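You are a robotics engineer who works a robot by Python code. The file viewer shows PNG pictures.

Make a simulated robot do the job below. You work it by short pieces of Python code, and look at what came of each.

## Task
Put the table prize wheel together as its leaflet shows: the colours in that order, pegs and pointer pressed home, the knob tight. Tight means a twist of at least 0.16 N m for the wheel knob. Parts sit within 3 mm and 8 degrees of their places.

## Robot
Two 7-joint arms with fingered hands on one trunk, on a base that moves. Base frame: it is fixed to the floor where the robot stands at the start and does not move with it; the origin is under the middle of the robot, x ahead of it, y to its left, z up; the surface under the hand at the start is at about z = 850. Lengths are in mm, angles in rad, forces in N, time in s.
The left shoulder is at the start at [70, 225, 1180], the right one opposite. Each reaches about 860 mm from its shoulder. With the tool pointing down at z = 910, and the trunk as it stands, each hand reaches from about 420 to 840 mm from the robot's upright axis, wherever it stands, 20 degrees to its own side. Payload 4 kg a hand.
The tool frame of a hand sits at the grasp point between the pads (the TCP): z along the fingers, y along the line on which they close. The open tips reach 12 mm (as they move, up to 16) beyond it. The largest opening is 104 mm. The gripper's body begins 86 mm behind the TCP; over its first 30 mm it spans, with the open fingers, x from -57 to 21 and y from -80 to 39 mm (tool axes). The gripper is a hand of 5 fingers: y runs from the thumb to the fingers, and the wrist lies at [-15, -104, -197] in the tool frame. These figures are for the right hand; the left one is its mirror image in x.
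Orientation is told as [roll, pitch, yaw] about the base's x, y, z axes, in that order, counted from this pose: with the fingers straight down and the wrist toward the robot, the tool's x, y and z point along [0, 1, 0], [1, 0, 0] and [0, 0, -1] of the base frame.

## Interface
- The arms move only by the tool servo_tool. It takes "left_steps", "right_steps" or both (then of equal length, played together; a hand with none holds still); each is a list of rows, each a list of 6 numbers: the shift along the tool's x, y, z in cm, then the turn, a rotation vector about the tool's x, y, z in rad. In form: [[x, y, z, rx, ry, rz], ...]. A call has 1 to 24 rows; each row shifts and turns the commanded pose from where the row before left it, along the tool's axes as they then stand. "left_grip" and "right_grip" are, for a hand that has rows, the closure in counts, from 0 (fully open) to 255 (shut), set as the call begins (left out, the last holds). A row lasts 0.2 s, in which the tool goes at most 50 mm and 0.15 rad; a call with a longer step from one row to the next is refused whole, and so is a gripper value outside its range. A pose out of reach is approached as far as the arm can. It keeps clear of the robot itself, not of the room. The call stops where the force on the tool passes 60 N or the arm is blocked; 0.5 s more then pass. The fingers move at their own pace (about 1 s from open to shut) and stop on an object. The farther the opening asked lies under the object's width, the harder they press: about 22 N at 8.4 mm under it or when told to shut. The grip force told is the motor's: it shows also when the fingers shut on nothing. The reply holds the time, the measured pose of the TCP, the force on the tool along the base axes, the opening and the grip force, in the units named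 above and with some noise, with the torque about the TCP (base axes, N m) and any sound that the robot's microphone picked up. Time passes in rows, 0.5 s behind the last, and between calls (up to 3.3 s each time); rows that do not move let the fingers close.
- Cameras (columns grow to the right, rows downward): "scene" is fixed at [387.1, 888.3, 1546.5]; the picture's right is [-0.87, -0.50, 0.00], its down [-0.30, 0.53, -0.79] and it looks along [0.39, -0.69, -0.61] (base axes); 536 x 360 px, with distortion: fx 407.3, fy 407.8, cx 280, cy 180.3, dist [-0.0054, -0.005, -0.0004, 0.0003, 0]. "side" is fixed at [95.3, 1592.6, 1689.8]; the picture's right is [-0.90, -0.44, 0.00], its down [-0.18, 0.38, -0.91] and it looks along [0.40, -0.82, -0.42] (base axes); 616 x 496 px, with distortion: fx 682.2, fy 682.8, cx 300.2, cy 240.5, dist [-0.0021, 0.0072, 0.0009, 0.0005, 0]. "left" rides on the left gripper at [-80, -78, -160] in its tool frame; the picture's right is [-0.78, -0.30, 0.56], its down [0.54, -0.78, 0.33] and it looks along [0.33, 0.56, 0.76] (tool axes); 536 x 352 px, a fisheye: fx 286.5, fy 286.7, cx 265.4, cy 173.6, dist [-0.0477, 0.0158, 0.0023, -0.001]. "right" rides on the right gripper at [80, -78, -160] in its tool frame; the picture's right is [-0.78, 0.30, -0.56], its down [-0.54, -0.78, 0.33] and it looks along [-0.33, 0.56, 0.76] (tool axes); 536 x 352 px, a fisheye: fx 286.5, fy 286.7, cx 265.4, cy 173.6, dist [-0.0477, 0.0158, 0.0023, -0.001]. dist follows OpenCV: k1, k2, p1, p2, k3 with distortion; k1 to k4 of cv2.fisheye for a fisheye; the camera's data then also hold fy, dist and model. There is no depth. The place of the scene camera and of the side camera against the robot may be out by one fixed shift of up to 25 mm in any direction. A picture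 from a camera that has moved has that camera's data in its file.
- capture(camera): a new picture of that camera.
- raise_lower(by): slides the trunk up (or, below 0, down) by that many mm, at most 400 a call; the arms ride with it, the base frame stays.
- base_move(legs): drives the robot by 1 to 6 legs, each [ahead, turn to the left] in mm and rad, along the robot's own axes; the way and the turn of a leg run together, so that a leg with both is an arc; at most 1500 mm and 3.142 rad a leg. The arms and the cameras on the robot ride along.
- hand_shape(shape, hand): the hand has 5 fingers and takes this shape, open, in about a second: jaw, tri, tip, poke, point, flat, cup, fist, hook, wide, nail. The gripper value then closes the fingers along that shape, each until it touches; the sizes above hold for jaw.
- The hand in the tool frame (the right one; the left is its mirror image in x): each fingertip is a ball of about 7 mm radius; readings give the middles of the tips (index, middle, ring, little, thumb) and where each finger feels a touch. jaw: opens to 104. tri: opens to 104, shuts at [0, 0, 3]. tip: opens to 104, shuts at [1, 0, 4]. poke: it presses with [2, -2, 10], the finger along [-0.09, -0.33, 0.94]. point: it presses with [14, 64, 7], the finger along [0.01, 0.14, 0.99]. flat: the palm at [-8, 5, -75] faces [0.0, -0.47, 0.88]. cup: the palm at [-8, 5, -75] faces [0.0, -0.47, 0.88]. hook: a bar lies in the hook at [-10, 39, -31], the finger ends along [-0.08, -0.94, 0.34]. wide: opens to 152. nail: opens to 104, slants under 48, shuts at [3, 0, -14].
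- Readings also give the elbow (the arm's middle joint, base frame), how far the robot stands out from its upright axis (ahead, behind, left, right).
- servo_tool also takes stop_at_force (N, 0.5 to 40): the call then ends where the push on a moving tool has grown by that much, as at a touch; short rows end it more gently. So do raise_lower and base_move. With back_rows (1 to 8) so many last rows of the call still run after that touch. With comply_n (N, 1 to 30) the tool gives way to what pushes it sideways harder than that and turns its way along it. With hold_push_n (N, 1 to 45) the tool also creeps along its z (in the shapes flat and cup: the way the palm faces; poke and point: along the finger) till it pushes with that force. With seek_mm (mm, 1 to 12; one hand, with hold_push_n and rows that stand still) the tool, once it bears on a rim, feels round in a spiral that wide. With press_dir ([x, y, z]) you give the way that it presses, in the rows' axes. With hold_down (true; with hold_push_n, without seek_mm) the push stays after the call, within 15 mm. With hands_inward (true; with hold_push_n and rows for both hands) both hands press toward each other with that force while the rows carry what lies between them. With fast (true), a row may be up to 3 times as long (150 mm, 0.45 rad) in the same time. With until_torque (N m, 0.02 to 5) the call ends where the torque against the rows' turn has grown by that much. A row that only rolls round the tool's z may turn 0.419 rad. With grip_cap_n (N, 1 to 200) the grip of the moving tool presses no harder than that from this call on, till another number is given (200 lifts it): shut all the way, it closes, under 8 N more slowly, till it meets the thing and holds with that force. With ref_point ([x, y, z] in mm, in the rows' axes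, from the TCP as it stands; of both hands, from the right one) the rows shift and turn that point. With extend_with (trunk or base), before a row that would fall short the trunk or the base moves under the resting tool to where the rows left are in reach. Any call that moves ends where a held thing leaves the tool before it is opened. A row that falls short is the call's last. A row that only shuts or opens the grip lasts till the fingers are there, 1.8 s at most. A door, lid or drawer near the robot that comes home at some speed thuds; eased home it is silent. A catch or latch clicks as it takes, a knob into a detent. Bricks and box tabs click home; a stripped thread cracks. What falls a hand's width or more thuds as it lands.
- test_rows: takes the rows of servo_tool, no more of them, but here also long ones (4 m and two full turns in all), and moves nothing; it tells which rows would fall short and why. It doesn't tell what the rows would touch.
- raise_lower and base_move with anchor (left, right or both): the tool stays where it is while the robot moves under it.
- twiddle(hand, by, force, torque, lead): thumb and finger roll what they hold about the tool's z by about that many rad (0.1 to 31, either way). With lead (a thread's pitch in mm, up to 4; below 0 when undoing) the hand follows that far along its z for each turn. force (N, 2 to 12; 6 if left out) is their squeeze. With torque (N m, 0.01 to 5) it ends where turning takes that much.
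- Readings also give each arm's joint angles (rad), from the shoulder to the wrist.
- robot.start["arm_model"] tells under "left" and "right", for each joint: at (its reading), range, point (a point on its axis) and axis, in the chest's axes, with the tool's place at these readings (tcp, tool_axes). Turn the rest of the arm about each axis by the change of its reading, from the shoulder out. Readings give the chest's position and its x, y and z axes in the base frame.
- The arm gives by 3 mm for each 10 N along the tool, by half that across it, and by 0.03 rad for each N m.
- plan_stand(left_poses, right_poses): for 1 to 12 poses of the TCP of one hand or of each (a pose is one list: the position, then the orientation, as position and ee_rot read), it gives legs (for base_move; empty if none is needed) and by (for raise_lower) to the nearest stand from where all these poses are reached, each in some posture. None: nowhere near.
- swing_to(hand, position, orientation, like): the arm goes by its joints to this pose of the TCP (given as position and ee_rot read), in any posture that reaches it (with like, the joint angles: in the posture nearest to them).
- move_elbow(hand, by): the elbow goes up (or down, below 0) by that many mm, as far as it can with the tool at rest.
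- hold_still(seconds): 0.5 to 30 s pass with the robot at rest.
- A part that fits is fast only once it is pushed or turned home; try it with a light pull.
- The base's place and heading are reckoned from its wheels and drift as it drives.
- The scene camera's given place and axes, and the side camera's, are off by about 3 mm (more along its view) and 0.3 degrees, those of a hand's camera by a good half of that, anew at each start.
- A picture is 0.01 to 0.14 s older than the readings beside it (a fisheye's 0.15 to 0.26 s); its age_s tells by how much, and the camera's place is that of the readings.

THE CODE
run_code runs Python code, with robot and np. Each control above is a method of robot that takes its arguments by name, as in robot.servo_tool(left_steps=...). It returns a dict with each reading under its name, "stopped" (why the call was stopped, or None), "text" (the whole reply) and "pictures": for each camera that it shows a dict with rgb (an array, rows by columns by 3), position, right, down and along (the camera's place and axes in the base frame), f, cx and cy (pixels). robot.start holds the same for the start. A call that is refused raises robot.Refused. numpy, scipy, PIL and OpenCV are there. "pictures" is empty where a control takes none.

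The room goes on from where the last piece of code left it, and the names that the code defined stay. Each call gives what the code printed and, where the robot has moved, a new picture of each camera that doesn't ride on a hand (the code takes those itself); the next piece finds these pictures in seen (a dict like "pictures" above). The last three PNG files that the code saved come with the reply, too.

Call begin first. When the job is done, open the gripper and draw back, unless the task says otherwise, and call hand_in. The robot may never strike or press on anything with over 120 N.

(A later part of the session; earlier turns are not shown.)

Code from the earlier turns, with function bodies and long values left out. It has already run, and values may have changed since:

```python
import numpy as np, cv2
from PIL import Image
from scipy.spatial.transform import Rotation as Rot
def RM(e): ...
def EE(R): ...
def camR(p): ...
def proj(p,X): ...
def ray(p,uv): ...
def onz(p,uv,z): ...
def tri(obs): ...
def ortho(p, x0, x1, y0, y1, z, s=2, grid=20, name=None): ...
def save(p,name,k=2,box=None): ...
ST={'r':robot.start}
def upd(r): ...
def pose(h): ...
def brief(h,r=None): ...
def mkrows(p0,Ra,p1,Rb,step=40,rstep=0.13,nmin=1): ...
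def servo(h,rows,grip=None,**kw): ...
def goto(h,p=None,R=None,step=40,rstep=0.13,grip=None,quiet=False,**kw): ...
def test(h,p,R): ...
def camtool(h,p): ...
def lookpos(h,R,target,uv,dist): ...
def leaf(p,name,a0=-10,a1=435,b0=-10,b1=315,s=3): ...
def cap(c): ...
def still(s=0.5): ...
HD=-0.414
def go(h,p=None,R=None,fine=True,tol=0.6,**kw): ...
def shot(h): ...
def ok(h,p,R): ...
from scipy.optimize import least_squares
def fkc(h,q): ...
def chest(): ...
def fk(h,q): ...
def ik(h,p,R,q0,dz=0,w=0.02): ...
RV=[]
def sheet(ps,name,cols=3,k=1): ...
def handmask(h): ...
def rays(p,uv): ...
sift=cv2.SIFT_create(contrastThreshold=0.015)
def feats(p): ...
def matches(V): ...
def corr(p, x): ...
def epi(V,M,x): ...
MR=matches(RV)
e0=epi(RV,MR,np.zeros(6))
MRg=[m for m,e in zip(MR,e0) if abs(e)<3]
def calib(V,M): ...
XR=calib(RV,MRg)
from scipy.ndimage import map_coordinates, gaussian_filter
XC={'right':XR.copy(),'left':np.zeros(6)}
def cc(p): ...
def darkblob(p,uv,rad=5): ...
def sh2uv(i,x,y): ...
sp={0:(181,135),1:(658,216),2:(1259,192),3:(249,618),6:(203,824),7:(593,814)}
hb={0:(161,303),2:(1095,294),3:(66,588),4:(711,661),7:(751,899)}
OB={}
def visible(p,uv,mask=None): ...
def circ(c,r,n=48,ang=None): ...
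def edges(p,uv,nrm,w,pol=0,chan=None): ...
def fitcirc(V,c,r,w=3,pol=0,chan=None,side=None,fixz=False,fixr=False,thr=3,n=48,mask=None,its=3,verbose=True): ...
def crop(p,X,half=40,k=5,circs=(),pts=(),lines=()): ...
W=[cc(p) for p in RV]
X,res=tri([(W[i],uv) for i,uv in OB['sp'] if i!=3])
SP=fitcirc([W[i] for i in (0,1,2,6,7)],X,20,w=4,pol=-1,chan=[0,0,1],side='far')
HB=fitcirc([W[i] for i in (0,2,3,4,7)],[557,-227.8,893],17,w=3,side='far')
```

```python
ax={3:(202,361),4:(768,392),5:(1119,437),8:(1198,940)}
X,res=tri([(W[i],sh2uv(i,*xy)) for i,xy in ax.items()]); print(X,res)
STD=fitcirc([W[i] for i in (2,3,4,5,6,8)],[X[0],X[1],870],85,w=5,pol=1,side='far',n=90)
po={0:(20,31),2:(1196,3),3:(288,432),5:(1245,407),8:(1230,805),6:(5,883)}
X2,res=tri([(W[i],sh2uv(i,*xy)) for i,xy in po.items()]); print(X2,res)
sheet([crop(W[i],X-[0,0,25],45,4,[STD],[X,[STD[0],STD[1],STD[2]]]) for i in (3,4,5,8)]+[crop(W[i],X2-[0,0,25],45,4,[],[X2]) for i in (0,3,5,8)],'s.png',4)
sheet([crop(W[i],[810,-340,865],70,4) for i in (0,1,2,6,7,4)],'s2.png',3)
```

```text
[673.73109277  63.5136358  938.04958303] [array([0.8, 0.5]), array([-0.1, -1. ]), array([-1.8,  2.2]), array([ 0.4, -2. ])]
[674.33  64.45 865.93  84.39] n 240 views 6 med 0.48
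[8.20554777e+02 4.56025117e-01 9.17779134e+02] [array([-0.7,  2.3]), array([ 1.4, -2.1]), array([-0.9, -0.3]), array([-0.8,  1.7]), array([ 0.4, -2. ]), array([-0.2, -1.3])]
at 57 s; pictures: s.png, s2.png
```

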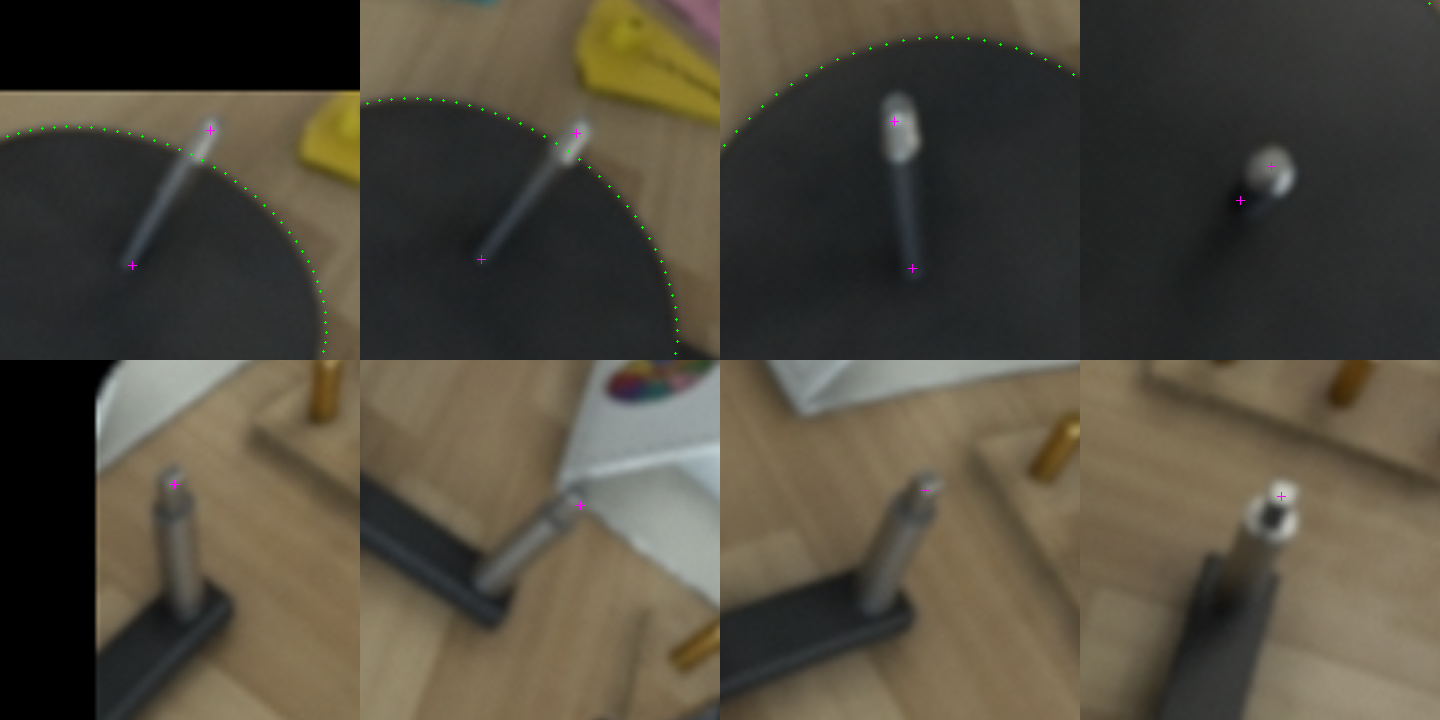

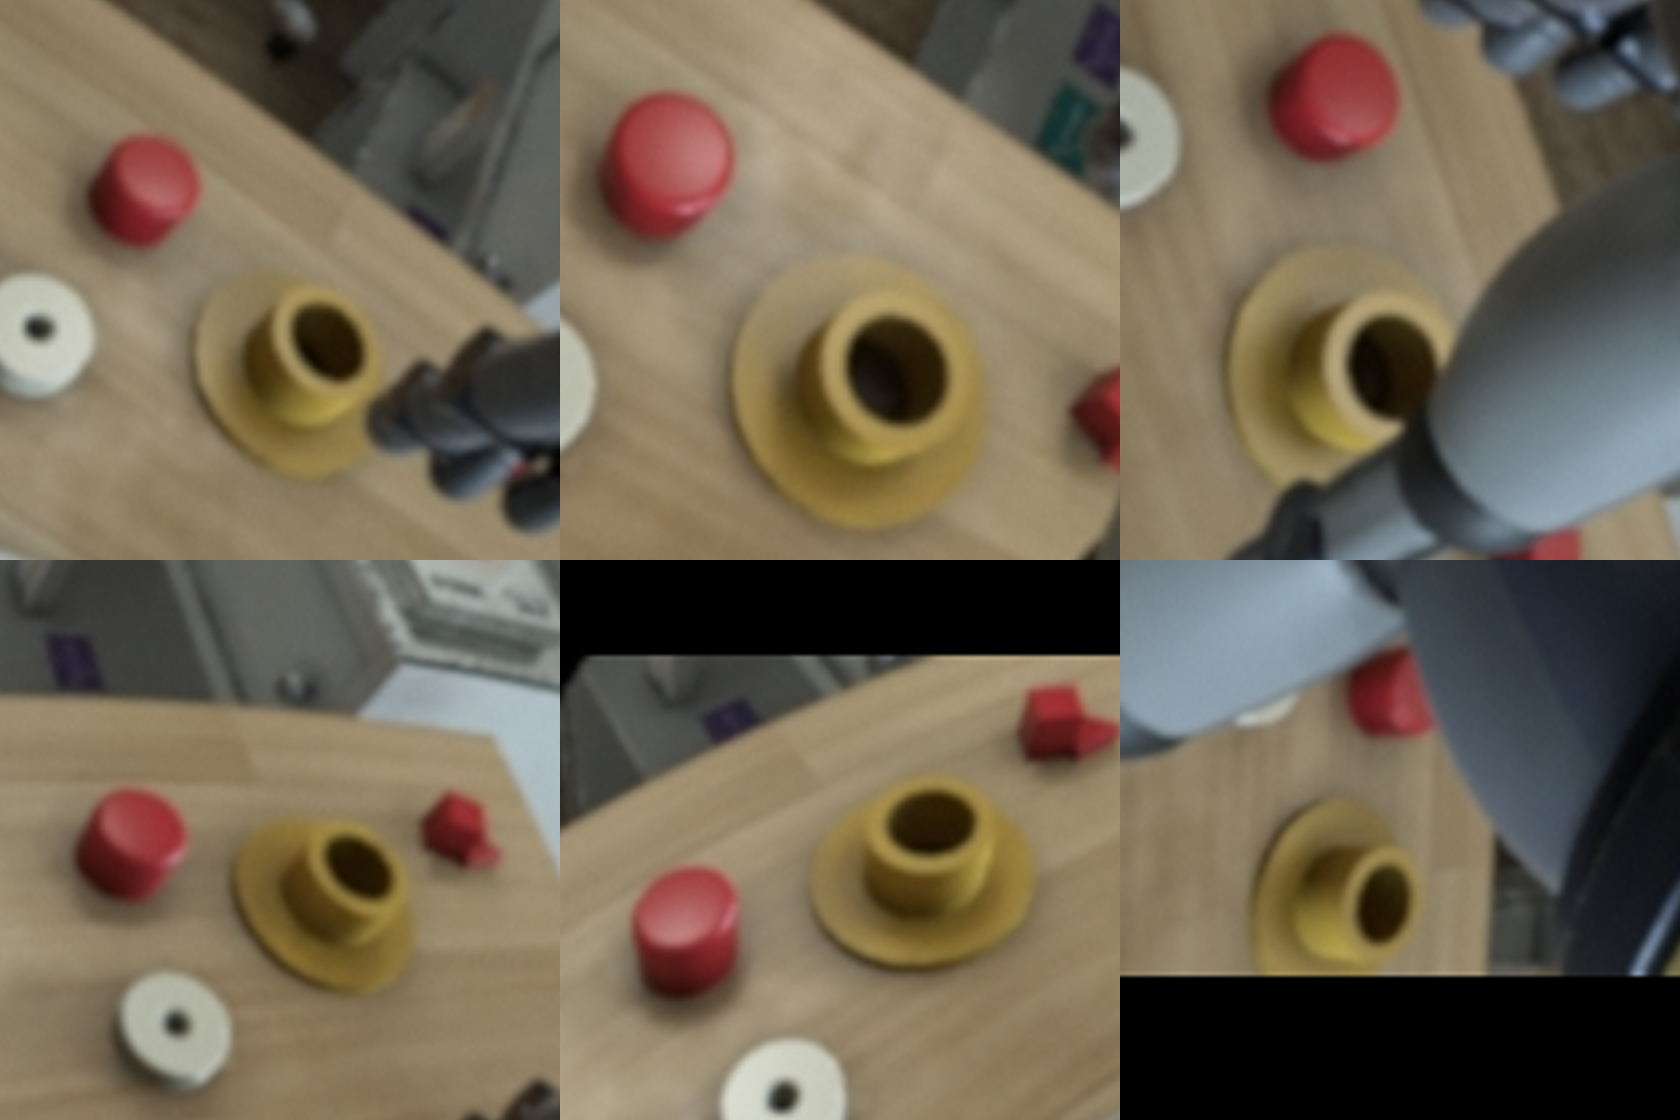

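```python
Z=[[0,0,0,0,0,0]]
ims=[]
for shp in ['tri','tip','nail']:
    r=upd(robot.hand_shape(shape=shp,hand='right')); 
    for g in [0,100,150,200,230,255]:
        r=servo('right',Z,g); print(shp,g,r['right_grip_width'],r['right_grip_force'],r['right_fingertips'])
        if g in (150,230): ims.append(cap('right'))
    servo('right',Z,0)
sheet(ims,'s.png',2,1.5)
print(r['text'])
```

```text
tri 0 102.0 0.1 [[7.3, 58.3, 3.0], [-9.6, 59.7, 3.9], [-25.7, -8.6, -54.3], [-35.8, -8.8, -62.9], [0.1, -60.3, 1.8]]
tri 100 63.2 0.2 [[9.2, 38.4, 3.5], [-8.5, 38.7, 4.4], [-25.0, -7.4, -56.5], [-37.3, -7.5, -61.7], [0.2, -38.6, 2.3]]
tri 150 43.1 0.2 [[8.2, 28.1, 3.5], [-10.1, 28.0, 3.6], [-24.8, -7.0, -55.2], [-37.7, -7.9, -60.8], [0.3, -30.0, 3.1]]
tri 200 22.8 0.1 [[8.3, 18.2, 4.2], [-9.2, 17.7, 4.2], [-24.8, -7.0, -55.2], [-36.5, -7.7, -62.1], [0.1, -18.3, 1.8]]
tri 230 9.1 0.1 [[8.4, 12.3, 3.4], [-9.1, 10.9, 3.8], [-24.8, -7.0, -55.2], [-35.6, -7.9, -60.4], [-0.5, -12.4, 3.2]]
tri 255 0.1 20.4 [[8.3, 0.9, 4.5], [-8.9, 4.3, 4.4], [-25.5, -7.4, -56.1], [-38.1, -8.2, -61.3], [-0.3, -5.5, 2.1]]
tip 0 95.2 0.1 [[-0.4, 55.5, 3.5], [-9.2, -3.9, -46.5], [-25.5, -7.4, -56.1], [-36.2, -8.4, -63.1], [-0.2, -60.0, 2.4]]
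tip 100 63.7 0.1 [[-0.3, 38.0, 3.6], [-9.2, -3.9, -46.5], [-25.5, -7.4, -56.1], [-36.2, -8.4, -63.1], [0.7, -38.4, 3.0]]
tip 150 39.6 0.0 [[0.3, 28.6, 4.5], [-7.6, -2.7, -47.3], [-25.5, -7.4, -56.1], [-36.2, -8.4, -63.1], [0.1, -30.3, 4.1]]
tip 200 19.9 0.1 [[-0.5, 19.2, 4.3], [-8.1, -3.9, -46.5], [-25.4, -6.8, -55.3], [-36.2, -8.4, -63.1], [0.3, -20.4, 4.4]]
tip 230 7.5 0.0 [[1.5, 11.5, 4.1], [-7.9, -4.0, -47.3], [-25.4, -6.8, -55.3], [-36.2, -8.4, -63.1], [-0.6, -12.9, 3.5]]
tip 255 0.1 22.2 [[1.6, 2.4, 4.3], [-7.6, -3.8, -49.3], [-25.3, -7.0, -57.4], [-36.7, -8.2, -63.8], [-0.9, -6.3, 2.7]]
nail 0 97.6 0.0 [[-0.2, 58.2, 1.9], [-8.0, -4.1, -47.4], [-25.2, -6.4, -54.0], [-37.1, -7.7, -62.3], [0.1, -58.9, 1.4]]
nail 100 63.0 0.1 [[0.2, 37.2, -2.8], [-8.0, -4.1, -47.4], [-25.2, -6.4, -54.0], [-37.1, -7.7, -62.3], [1.8, -40.5, -3.4]]
nail 150 43.2 0.0 [[0.6, 27.2, -13.3], [-8.0, -4.1, -47.4], [-24.8, -6.8, -56.1], [-37.1, -7.7, -62.3], [1.2, -30.5, -14.9]]
nail 200 22.9 0.0 [[2.9, 18.3, -14.1], [-8.8, -4.4, -47.3], [-24.8, -6.8, -56.1], [-35.9, -7.9, -62.4], [3.0, -20.2, -15.3]]
nail 230 10.4 0.1 [[2.1, 11.3, -13.8], [-9.6, -4.6, -48.7], [-25.0, -6.9, -55.4], [-36.7, -8.3, -61.7], [3.3, -12.6, -15.3]]
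nail 255 0.4 22.3 [[4.1, 4.1, -13.7], [-9.6, -4.6, -48.7], [-25.6, -6.9, -55.7], [-35.1, -7.6, -62.1], [3.3, -7.0, -14.5]]
clock: 89.0
left_position: [761.2, 381.3, 1062.6]
left_ee_rot: [-0.002, -0.002, -0.417]
left_wrist_force: [-0.3, 0.0, -0.1]
left_mean force: [-0.15, 0.0, -0.14]
left_wrist_torque: [0.01, -0.01, 0.0]
left_grip_width: 103.8
left_grip_force: 0.1
left_shape: jaw
left_fingertips: [[-5.6, 57.6, 2.8], [10.5, 59.5, 4.0], [27.9, 59.7, 0.1], [43.4, 57.2, -19.4], [-0.2, -58.9, 1.9]]
left_joint angles: [0.986, 1.321, -0.642, 2.089, 1.22, -1.438, 0.66]
left_elbow: [527.5, 688.2, 1143.8]
right_position: [652.1, -10.5, 1029.7]
right_ee_rot: [0.001, 0.005, -0.713]
right_wrist_force: [0.1, -0.3, 0.1]
right_mean force: [0.01, -0.16, 0.19]
right_wrist_torque: [-0.03, 0.0, -0.03]
right_grip_width: 0.4
right_grip_force: 22.3
right_shape: nail
right_fingertips: [[4.1, 4.1, -13.7], [-9.6, -4.6, -48.7], [-25.6, -6.9, -55.7], [-35.1, -7.6, -62.1], [3.3, -7.0, -14.5]]
right_joint angles: [1.852, 0.396, -1.756, 1.82, 1.166, -1.531, 1.742]
right_elbow: [373.3, -198.8, 1265.5]
right joints allow a turn about the tool's z of: [2.094, -3.84]
trunk travel left (down, up): [-675.0, 265.0]
robot x, y, heading: [169.4, 254.9, -0.414]
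stands out: [601.0, 270.0, 617.0, 397.0]
chest position: [169.0, 258.0, 1180.5]
chest axes: [[0.9155, -0.4023, -0.0002], [0.4023, 0.9155, -0.0001], [0.0002, 0.0001, 1.0]]
at 90 s; pictures: scene, side, s.png
```

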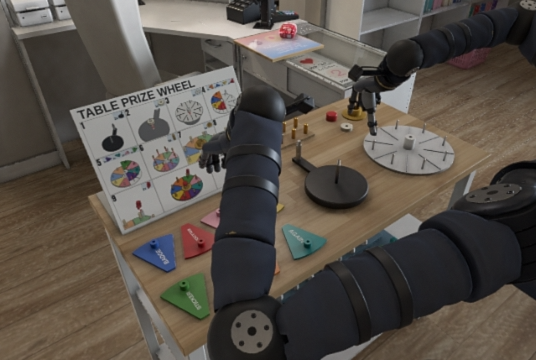

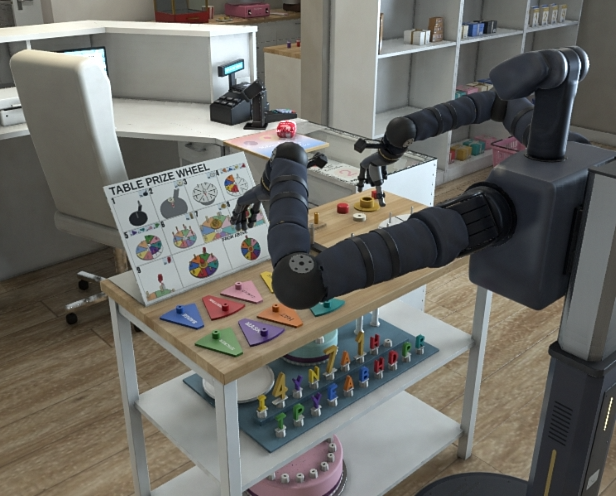

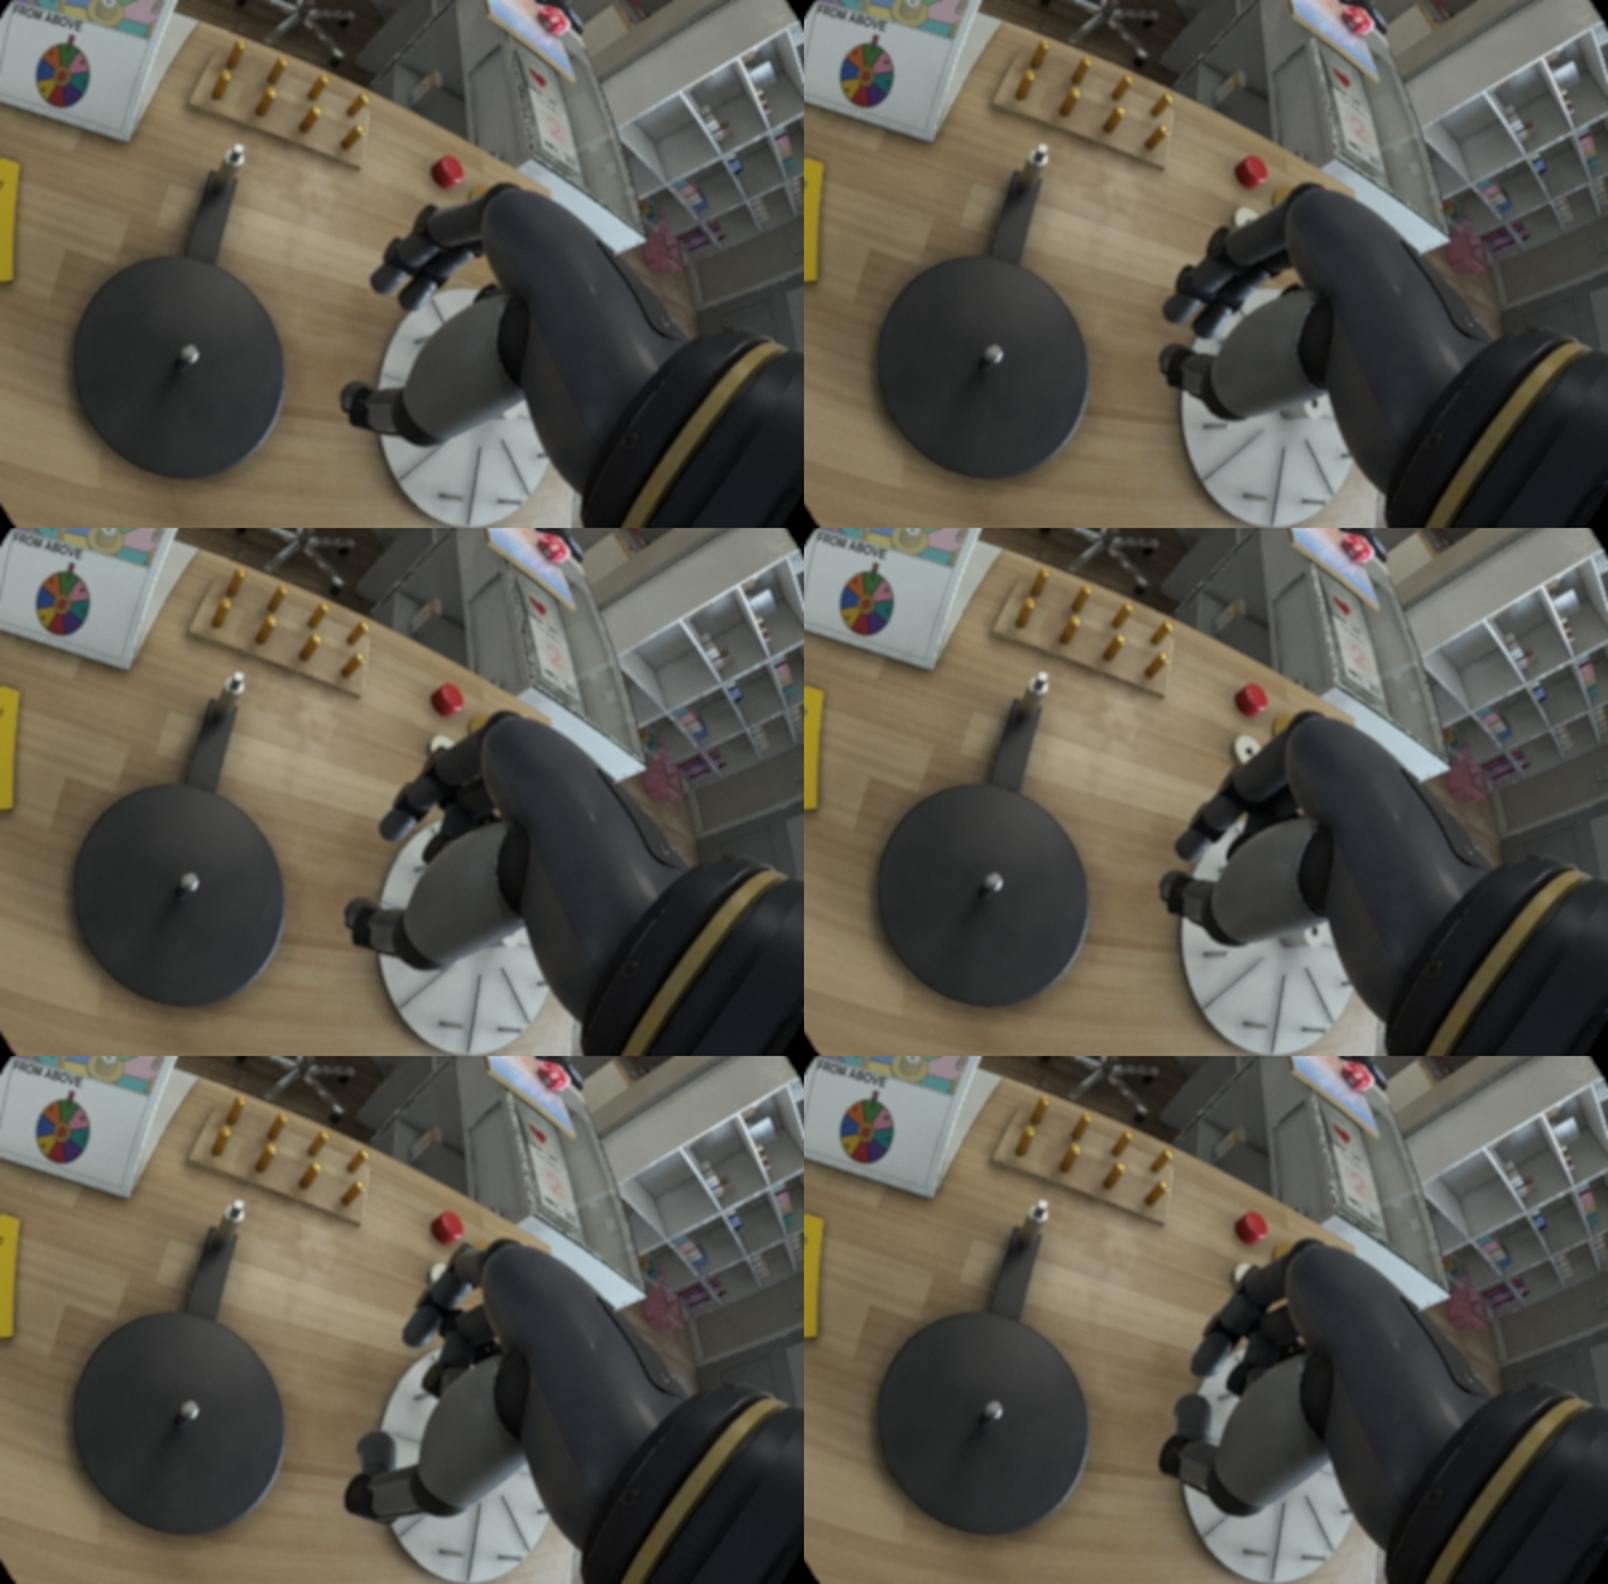

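```python
upd(robot.hand_shape(shape='tri',hand='right')); servo('right',Z,0)
go('left',[720,480,1100],[0,0,HD],fine=False)
AV=[]
for p,e in [([680,20,1000],[0,0,HD]),([690,0,990],[0,0,HD+0.9]),([660,70,1000],[0,0,HD-0.9]),([610,-10,975],[0,0,HD+0.3])]:
    g,t=ok('right',p,e)
    if not g: print(p,t); continue
    go('right',p,e,fine=False); still(); brief('right'); AV.append(shot('right'))
WA=[cc(p) for p in AV]
STD=fitcirc(WA+[W[8],W[5]],[674.3,64.4,866],84.5,w=3,pol=1,side='far',n=90)
sheet([crop(p,[STD[0],STD[1],910],55,4,[[STD[0],STD[1],z,4] for z in (866,926,941)]) for p in WA]+[crop(p,[STD[0],STD[1],910],55,4) for p in WA],'s.png',4)
sheet(AV,'s2.png',2,1.3)
```

```text
right t 95.0 p [680.9, 20.5, 1002.2] e [0.004, 0.001, -0.417] F [-0.6, -0.1, 0.2] T [0.0, 0.01, 0.01] w 103.1 g 0.0 stop None
right t 97.8 p [690.7, 0.1, 988.2] e [-0.006, 0.001, 0.487] F [-0.3, -0.1, -0.5] T [-0.02, 0.0, 0.0] w 103.1 g 0.1 stop None
right t 102.2 p [658.7, 70.2, 1001.8] e [-0.001, 0.005, -1.316] F [0.0, 0.3, 0.3] T [0.0, -0.03, 0.03] w 103.1 g 0.0 stop None
right t 105.7 p [612.2, -9.9, 975.8] e [-0.001, -0.007, -0.113] F [0.1, 0.3, 0.1] T [0.0, -0.01, 0.03] w 103.1 g 0.0 stop None
[674.04  63.1  863.43  85.55] n 340 views 6 med 0.32
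at 106 s; pictures: scene, side, s.png, s2.png
```

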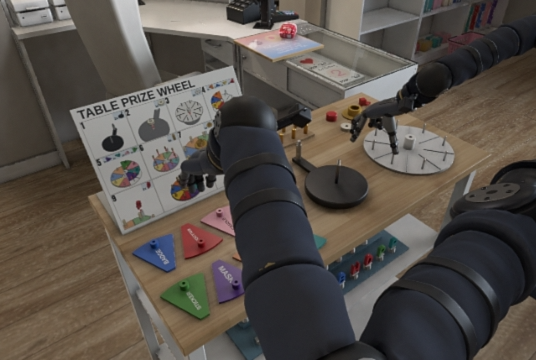

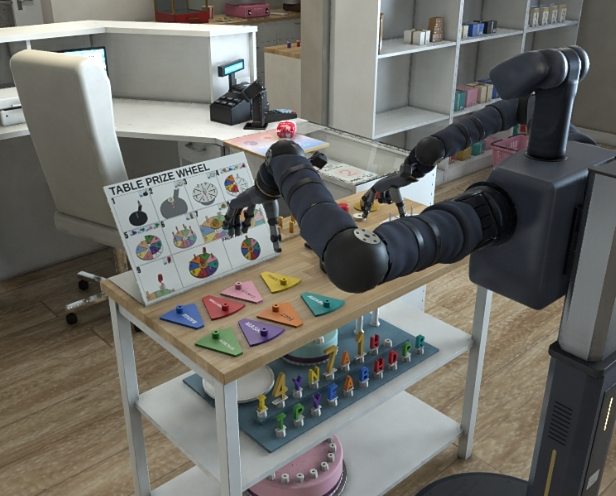

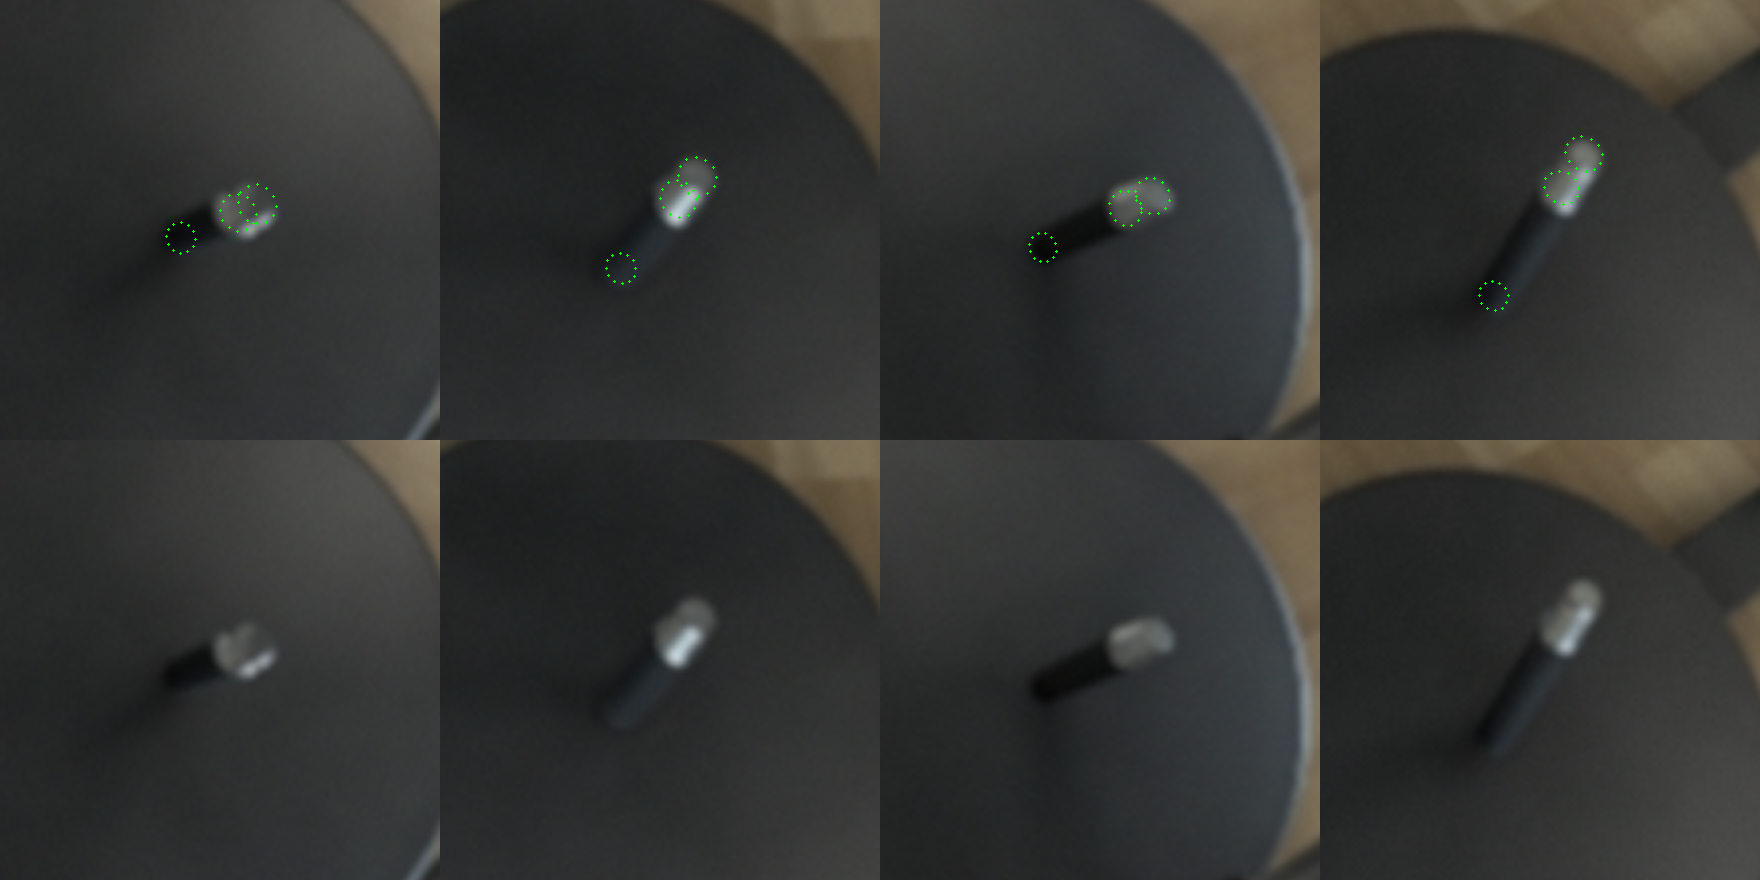

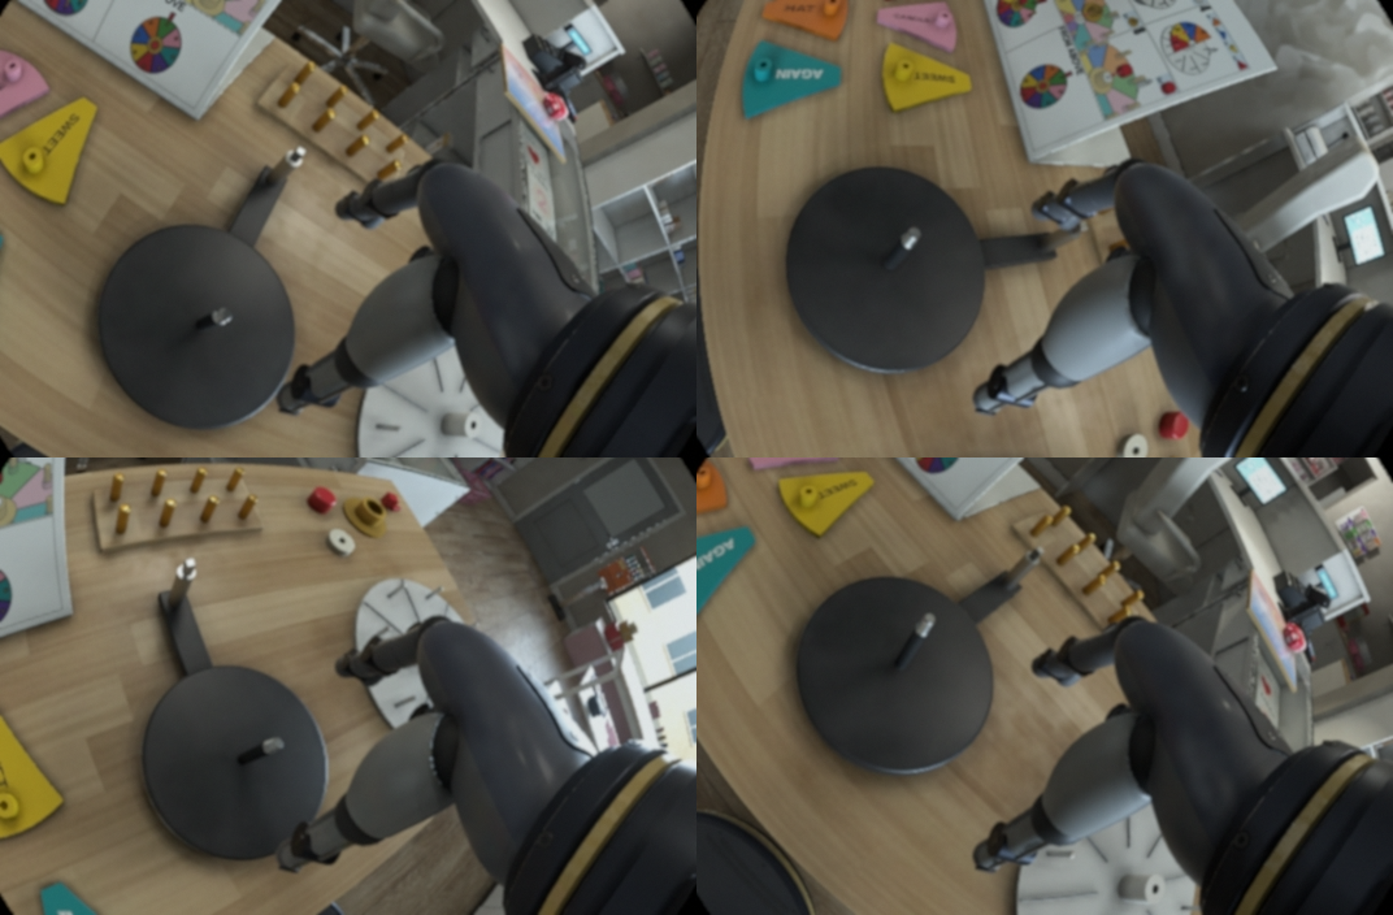

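```python
AX=np.array([674.0,63.1])
def cnt(w): return int(round(255-(w)*255/104))
go('right',[650,-60,1010],[0,0,HD+0.5],fine=False)
YS=HD+0.6
go('right',[SP[0],SP[1],950],[0,0,YS],fine=False,grip=cnt(60))
go('right',[SP[0],SP[1],900],[0,0,YS]); brief('right'); print(ST['r']['right_fingertips'])
q=cc(shot('right'))
full=np.full((352,536),255,np.uint8)
s2=fitcirc([q],SP[:3],20.3,w=3,pol=-1,chan=[0,0,1],side='far',fixz=True,mask=full)
print(onz(q,darkblob(q,proj(q,SP[:3]),10),SP[2]))
t,R=pose('right')
Image.fromarray(crop(q,SP[:3],110,4,[SP],[t+R@x for x in q['tips']])).save('a.png')
```

```text
right t 112.5 p [768.2, -249.3, 900.1] e [0.005, -0.002, 0.187] F [-0.2, -0.1, 0.8] T [-0.02, 0.03, 0.01] w 59.6 g 0.0 stop None
[[9.2, 37.4, 3.2], [-9.3, 39.1, 3.9], [-25.6, -6.7, -55.1], [-36.4, -8.5, -61.9], [-0.1, -36.9, 3.3]]
[ 767.47 -251.5   859.12   20.12] n 27 views 1 med 0.06
[ 766.99935205 -251.73413441  859.11500894]
at 113 s; pictures: scene, side, a.png
```

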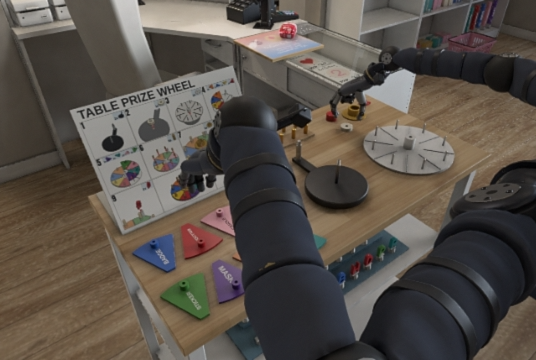

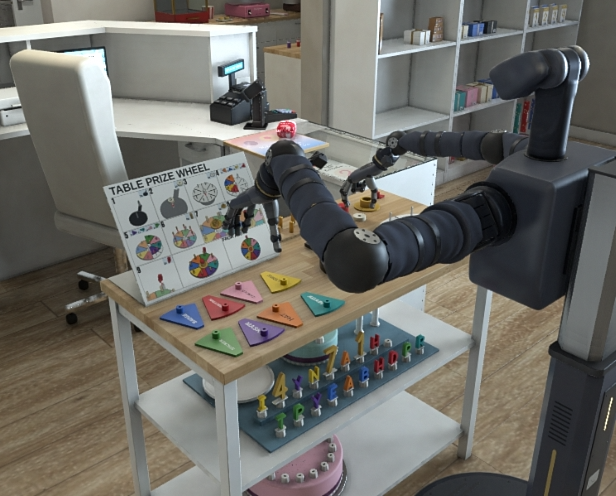

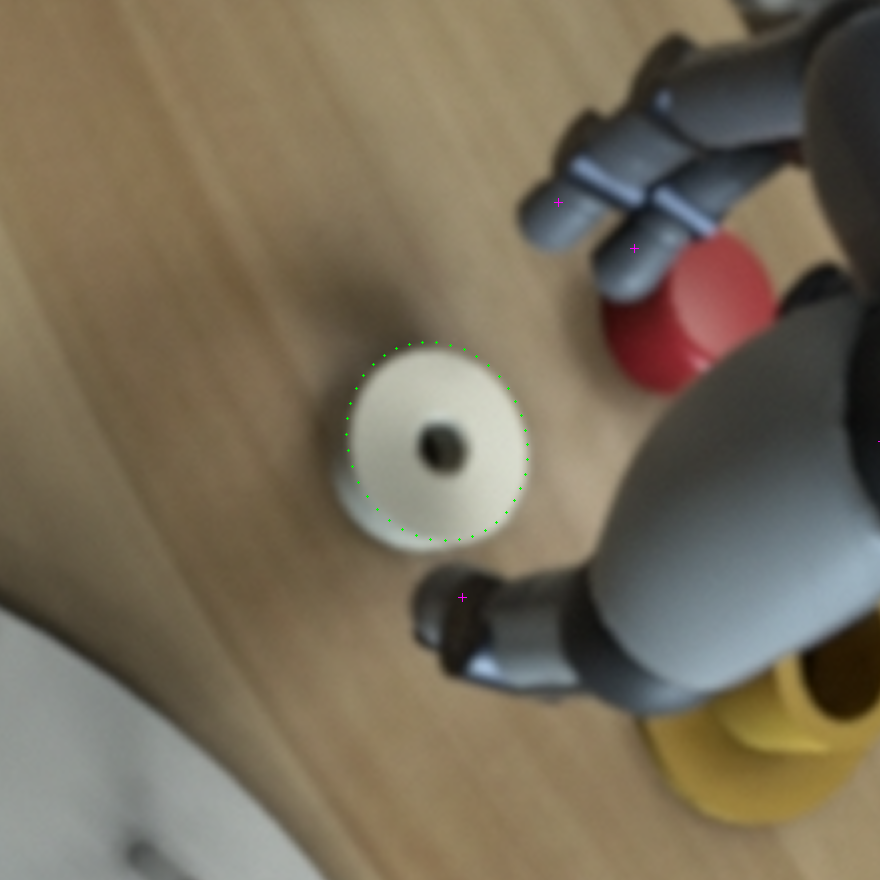

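```python
def dmove(h,d,rv=None,n=1,pad=0,**kw):
    p,R=pose(h); d=R.T@np.asarray(d,float)/n/10; w=np.zeros(3) if rv is None else R.T@np.asarray(rv,float)/n
    return servo(h,[[float(v) for v in np.r_[d,w]]]*n+Z*pad,**kw)
for d in [[0,0,0],[0,-1,0],[0,-1,0],[0,-1,0],[0,1,0],[0,1,0],[-1,0,0],[-1,0,0],[1,0,0],[0,0,-1],[0,0,-1],[0,0,1],[0,0,0]]:
    r=dmove('right',d,pad=2); q=cc(shot('right')); s2=fitcirc([q],SP[:3],20.2,w=3,pol=-1,chan=[0,0,1],side='far',fixz=True,fixr=True,mask=full,verbose=False)
    print(d,r['right_position'],r['right_ee_rot'],s2[:2].round(2))
```

```text
[0, 0, 0] [768.2, -249.3, 900.2] [0.005, -0.002, 0.187] [ 767.46 -251.52]
[0, -1, 0] [768.2, -249.3, 900.2] [0.005, -0.002, 0.187] [ 767.44 -251.42]
[0, -1, 0] [768.1, -251.8, 900.2] [0.005, -0.002, 0.187] [ 766.26 -248.43]
[0, -1, 0] [767.6, -252.9, 900.7] [0.005, -0.002, 0.187] [ 768.24 -250.79]
[0, 1, 0] [768.0, -251.3, 901.1] [0.004, -0.002, 0.187] [ 768.51 -250.8 ]
[0, 1, 0] [767.7, -250.7, 900.4] [0.004, -0.002, 0.187] [ 767.1 -251.4]
[-1, 0, 0] [767.7, -250.5, 900.2] [0.005, -0.002, 0.187] [ 767.02 -251.33]
[-1, 0, 0] [765.9, -251.4, 899.7] [0.004, -0.002, 0.185] [ 767.2  -249.27]
[1, 0, 0] [766.8, -249.1, 899.3] [0.005, -0.002, 0.187] [ 766.51 -250.64]
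[0, 0, -1] [766.4, -250.9, 897.8] [0.005, -0.002, 0.187] [ 766.37 -249.79]
[0, 0, -1] [767.8, -249.8, 898.8] [0.005, -0.002, 0.187] [ 768.77 -250.59]
[0, 0, 1] [765.4, -251.3, 900.0] [0.004, -0.002, 0.187] [ 767.49 -250.58]
[0, 0, 0] [765.6, -251.0, 899.9] [0.005, -0.002, 0.187] [ 767.52 -250.4 ]
at 122 s; pictures: scene, side
```

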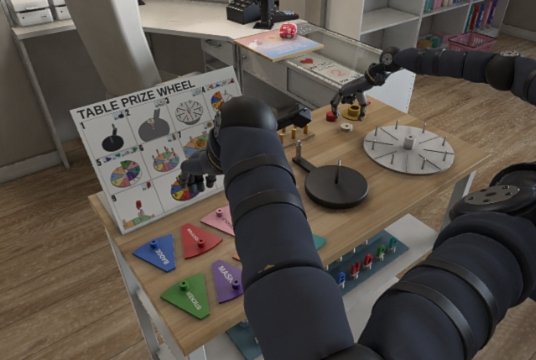

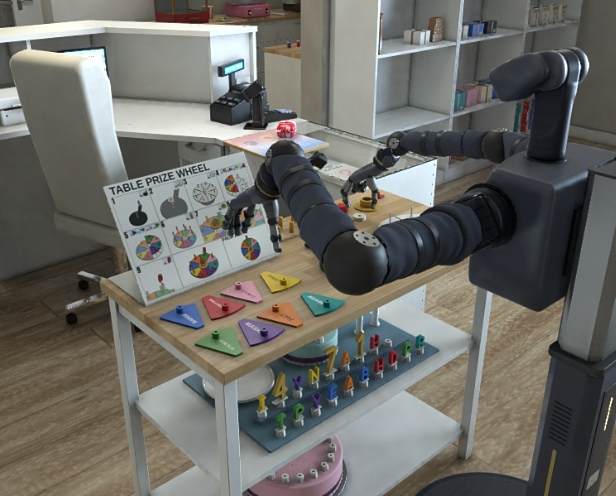

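```python
for d in [[0,0,0],[0,-1,0],[0,-1,0],[0,-1,0],[0,1,0],[0,1,0],[0,1,0],[-1,0,0],[-1,0,0],[1,0,0],[1,0,0],[0,.3,0],[0,.3,0],[0,0,0],[0,0,0]]:
    r=dmove('right',d,pad=2); q=cc(shot('right')); s2=fitcirc([q],SP[:3],20.2,w=4,pol=-1,chan=[0,0,1],side='far',fixz=True,fixr=True,mask=full,verbose=False)
    rr=ray(q,proj(q,s2[:3])); rel=rr/-rr[2]*202
    print(d,r['clock'],r['right_position'],q['position'].round(1),proj(q,s2[:3]).round(2),(-rel[:2]).round(2),q['along'].round(4))
```

```text
[0, 0, 0] 122.3 [765.6, -251.0, 899.9] [ 674.2 -189.1 1058.7] [231.86 232.15] [-94.44  62.16] [ 0.6099 -0.2221 -0.7607]
[0, -1, 0] 123.0 [766.6, -250.5, 899.0] [ 675.8 -190.  1059.2] [231.1  231.87] [-94.04  61.51] [ 0.6094 -0.2222 -0.7611]
[0, -1, 0] 123.7 [766.5, -250.5, 899.0] [ 675.7 -189.9 1059.1] [231.04 232.27] [-93.82  61.77] [ 0.6096 -0.2225 -0.7608]
[0, -1, 0] 124.4 [767.0, -253.3, 897.7] [ 675.3 -191.5 1058.8] [228.64 230.46] [-93.25  59.29] [ 0.6082 -0.2229 -0.7617]
[0, 1, 0] 125.1 [767.8, -253.2, 897.9] [ 676.4 -190.9 1059.4] [228.93 230.98] [-92.98  59.87] [ 0.6079 -0.2238 -0.7617]
[0, 1, 0] 125.8 [766.3, -253.1, 899.4] [ 675.  -188.9 1058.3] [230.76 231.73] [-94.09  61.33] [ 0.6098 -0.2228 -0.7606]
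[0, 1, 0] 126.5 [767.5, -250.7, 897.8] [ 676.7 -189.1 1058.7] [232.   233.52] [-93.11  63.36] [ 0.6083 -0.2244 -0.7614]
[-1, 0, 0] 127.2 [767.4, -250.4, 899.1] [ 675.5 -189.  1059.6] [231.59 232.66] [-93.89  62.33] [ 0.6097 -0.2229 -0.7606]
[-1, 0, 0] 127.9 [764.4, -249.3, 897.8] [ 673.8 -188.5 1059. ] [233.63 231.6 ] [-95.62  64.13] [ 0.6089 -0.2265 -0.7603]
[1, 0, 0] 128.6 [766.4, -250.4, 898.4] [ 674.9 -186.4 1057.7] [232.31 232.11] [-94.5   62.65] [ 0.6091 -0.2227 -0.7612]
[1, 0, 0] 129.3 [768.1, -250.2, 899.4] [ 674.  -187.1 1059.3] [232.26 233.86] [-93.12  63.28] [ 0.6087 -0.2222 -0.7617]
[0, 0.3, 0] 130.0 [768.0, -250.4, 899.4] [ 674.  -187.3 1059.3] [231.94 233.76] [-93.05  63.06] [ 0.6088 -0.2224 -0.7615]
[0, 0.3, 0] 130.7 [768.0, -250.5, 899.3] [ 674.  -187.4 1059.2] [231.99 233.47] [-93.24  62.94] [ 0.6087 -0.2224 -0.7616]
[0, 0, 0] 131.4 [768.0, -250.4, 899.3] [ 674.  -187.3 1059.2] [231.9  233.55] [-93.13  62.92] [ 0.6087 -0.2224 -0.7616]
[0, 0, 0] 132.1 [768.0, -250.4, 899.3] [ 674.  -187.3 1059.2] [231.95 233.55] [-93.16  62.96] [ 0.6087 -0.2224 -0.7616]
at 132 s; pictures: scene, side
```

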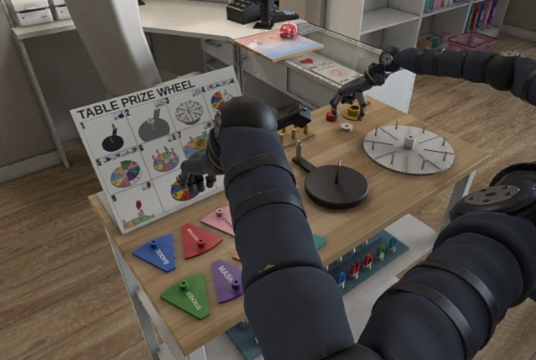

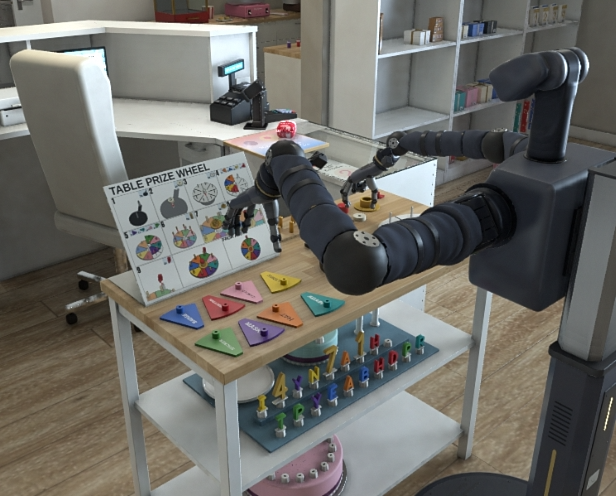

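```python
r=dmove('right',[0,0,-28],n=2,pad=1); brief('right')
r=dmove('right',[0,0,-18],n=12,stop_at_force=3); brief('right'); print(r['text'])
q=cc(shot('right')); t,R=pose('right')
Image.fromarray(crop(q,SP[:3],110,4,[SP],[t+R@x for x in q['tips']])).save('a.png')
```

```text
right t 133.0 p [768.0, -249.9, 872.7] e [0.005, -0.002, 0.187] F [0.3, 1.1, -0.9] T [-0.03, -0.03, 0.01] w 59.6 g 0.0 stop None
right t 135.4 p [766.5, -250.2, 861.6] e [0.005, -0.004, 0.187] F [-0.3, 0.1, 1.3] T [-0.02, -0.01, 0.0] w 60.2 g 0.0 stop stopped in row 9 (right hand): the force on the tool changed by as much as was asked; the commanded pose now lies on the row's line, as far along as the tool got
clock: 135.4
left_position: [720.5, 481.3, 1097.3]
left_ee_rot: [-0.002, -0.002, -0.417]
left_wrist_force: [0.2, -0.8, 0.5]
left_wrist_torque: [-0.02, 0.0, 0.01]
left_grip_width: 103.8
left_grip_force: 0.2
left_shape: jaw
left_fingertips: [[-5.6, 57.6, 2.8], [10.5, 59.5, 4.0], [27.9, 59.7, 0.1], [43.4, 57.2, -19.4], [-0.2, -58.9, 1.9]]
left_joint angles: [0.967, 1.806, -0.658, 2.136, 1.592, -1.171, 0.447]
left_elbow: [414.3, 749.1, 1230.2]
right_position: [766.5, -250.2, 861.6]
right_ee_rot: [0.005, -0.004, 0.187]
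right_wrist_force: [-0.3, 0.1, 1.3]
right_wrist_torque: [-0.02, -0.01, 0.0]
right_grip_width: 60.2
right_grip_force: 0.0
right_shape: tri
right_fingertips: [[9.2, 37.4, 3.2], [-8.9, 37.5, 2.9], [-25.6, -6.7, -55.1], [-36.4, -8.5, -61.9], [-0.1, -36.9, 3.3]]
right_touch: [[13.1, 39.7, 12.1], -, -, -, -]
right_joint angles: [1.395, 0.426, -1.634, 0.639, 1.916, -0.777, -0.55]
right_elbow: [371.3, -205.0, 1124.6]
right joints allow a turn about the tool's z of: [1.745, -0.175]
trunk travel left (down, up): [-674.0, 266.0]
robot x, y, heading: [169.4, 254.9, -0.414]
stands out: [819.0, 270.0, 619.0, 403.0]
chest position: [169.5, 257.8, 1178.3]
chest axes: [[0.9155, -0.4023, 0.0], [0.4023, 0.9155, -0.0001], [0.0001, 0.0, 1.0]]
stopped in row 9 (right hand): the force on the tool changed by as much as was asked; the commanded pose now lies on the row's line, as far along as the tool got
at 135 s; pictures: scene, side, a.png
```

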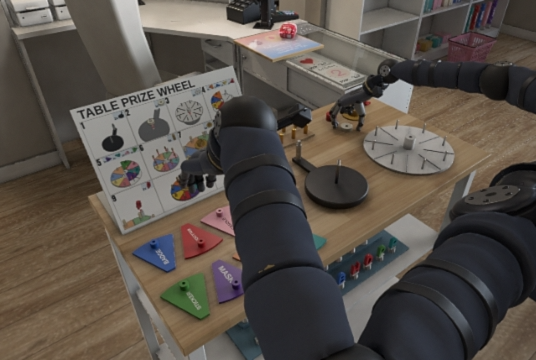

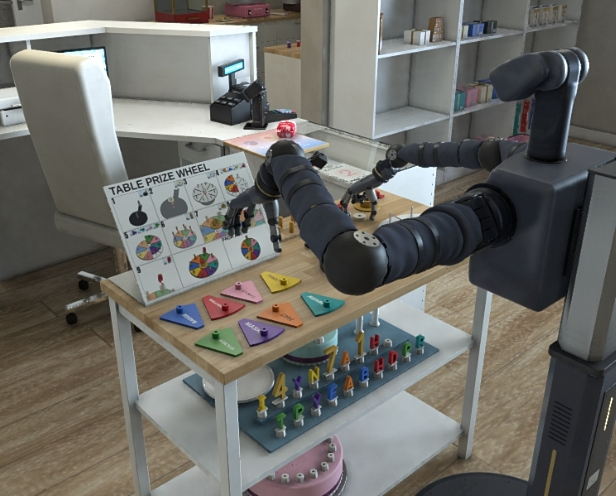

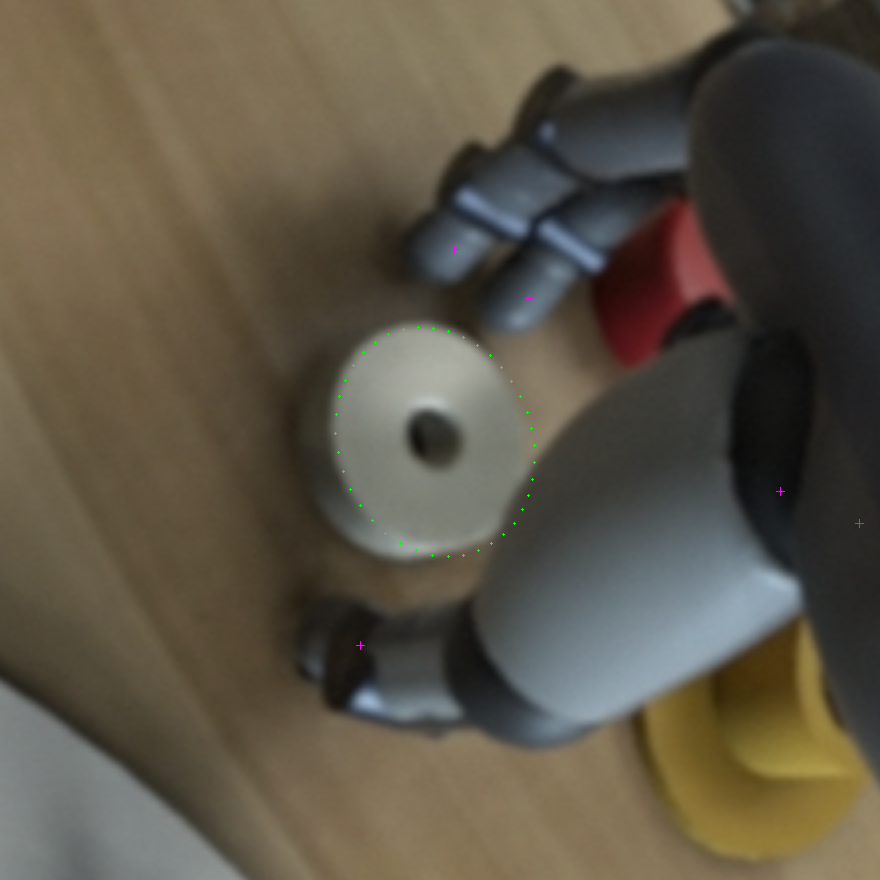

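```python
def tips(h): r=ST['r']; print('tips',r[h+'_fingertips'][:2],r[h+'_fingertips'][4],'touch',r.get(h+'_touch'))
r=dmove('right',[0,0,0.7],pad=1)
r=servo('right',Z,255,grip_cap_n=10); r=still(); brief('right'); tips('right')
qa=cc(shot('right'))
r=dmove('right',[0,0,24],n=3,pad=1); r=still(); brief('right'); tips('right')
q=cc(shot('right')); t,R=pose('right')
sheet([crop(qa,qa['tool'][0],80,5),crop(q,t,80,5)],'a.png',2)
```

```text
right t 138.2 p [766.3, -250.6, 862.5] e [0.005, -0.002, 0.187] F [-1.1, -0.3, 0.1] T [0.02, 0.01, 0.0] w 27.7 g 10.2 stop None
tips [[9.0, 22.5, 4.1], [-9.0, 17.9, 3.3]] [-1.2, -23.3, 4.0] touch [[9.1, 19.8, 3.8], [-6.3, 14.5, 3.1], None, None, [0.9, -16.7, 3.7]]
right t 140.3 p [765.7, -250.5, 885.0] e [0.005, -0.002, 0.187] F [0.2, 0.4, 0.1] T [0.0, 0.01, -0.01] w 28.1 g 10.0 stop None
tips [[9.0, 22.5, 4.1], [-9.0, 17.9, 3.3]] [0.3, -22.7, 3.0] touch [[7.9, 19.2, 3.7], [-5.6, 12.5, 3.0], None, None, [0.9, -17.7, 2.9]]
at 140 s; pictures: scene, side, a.png
```

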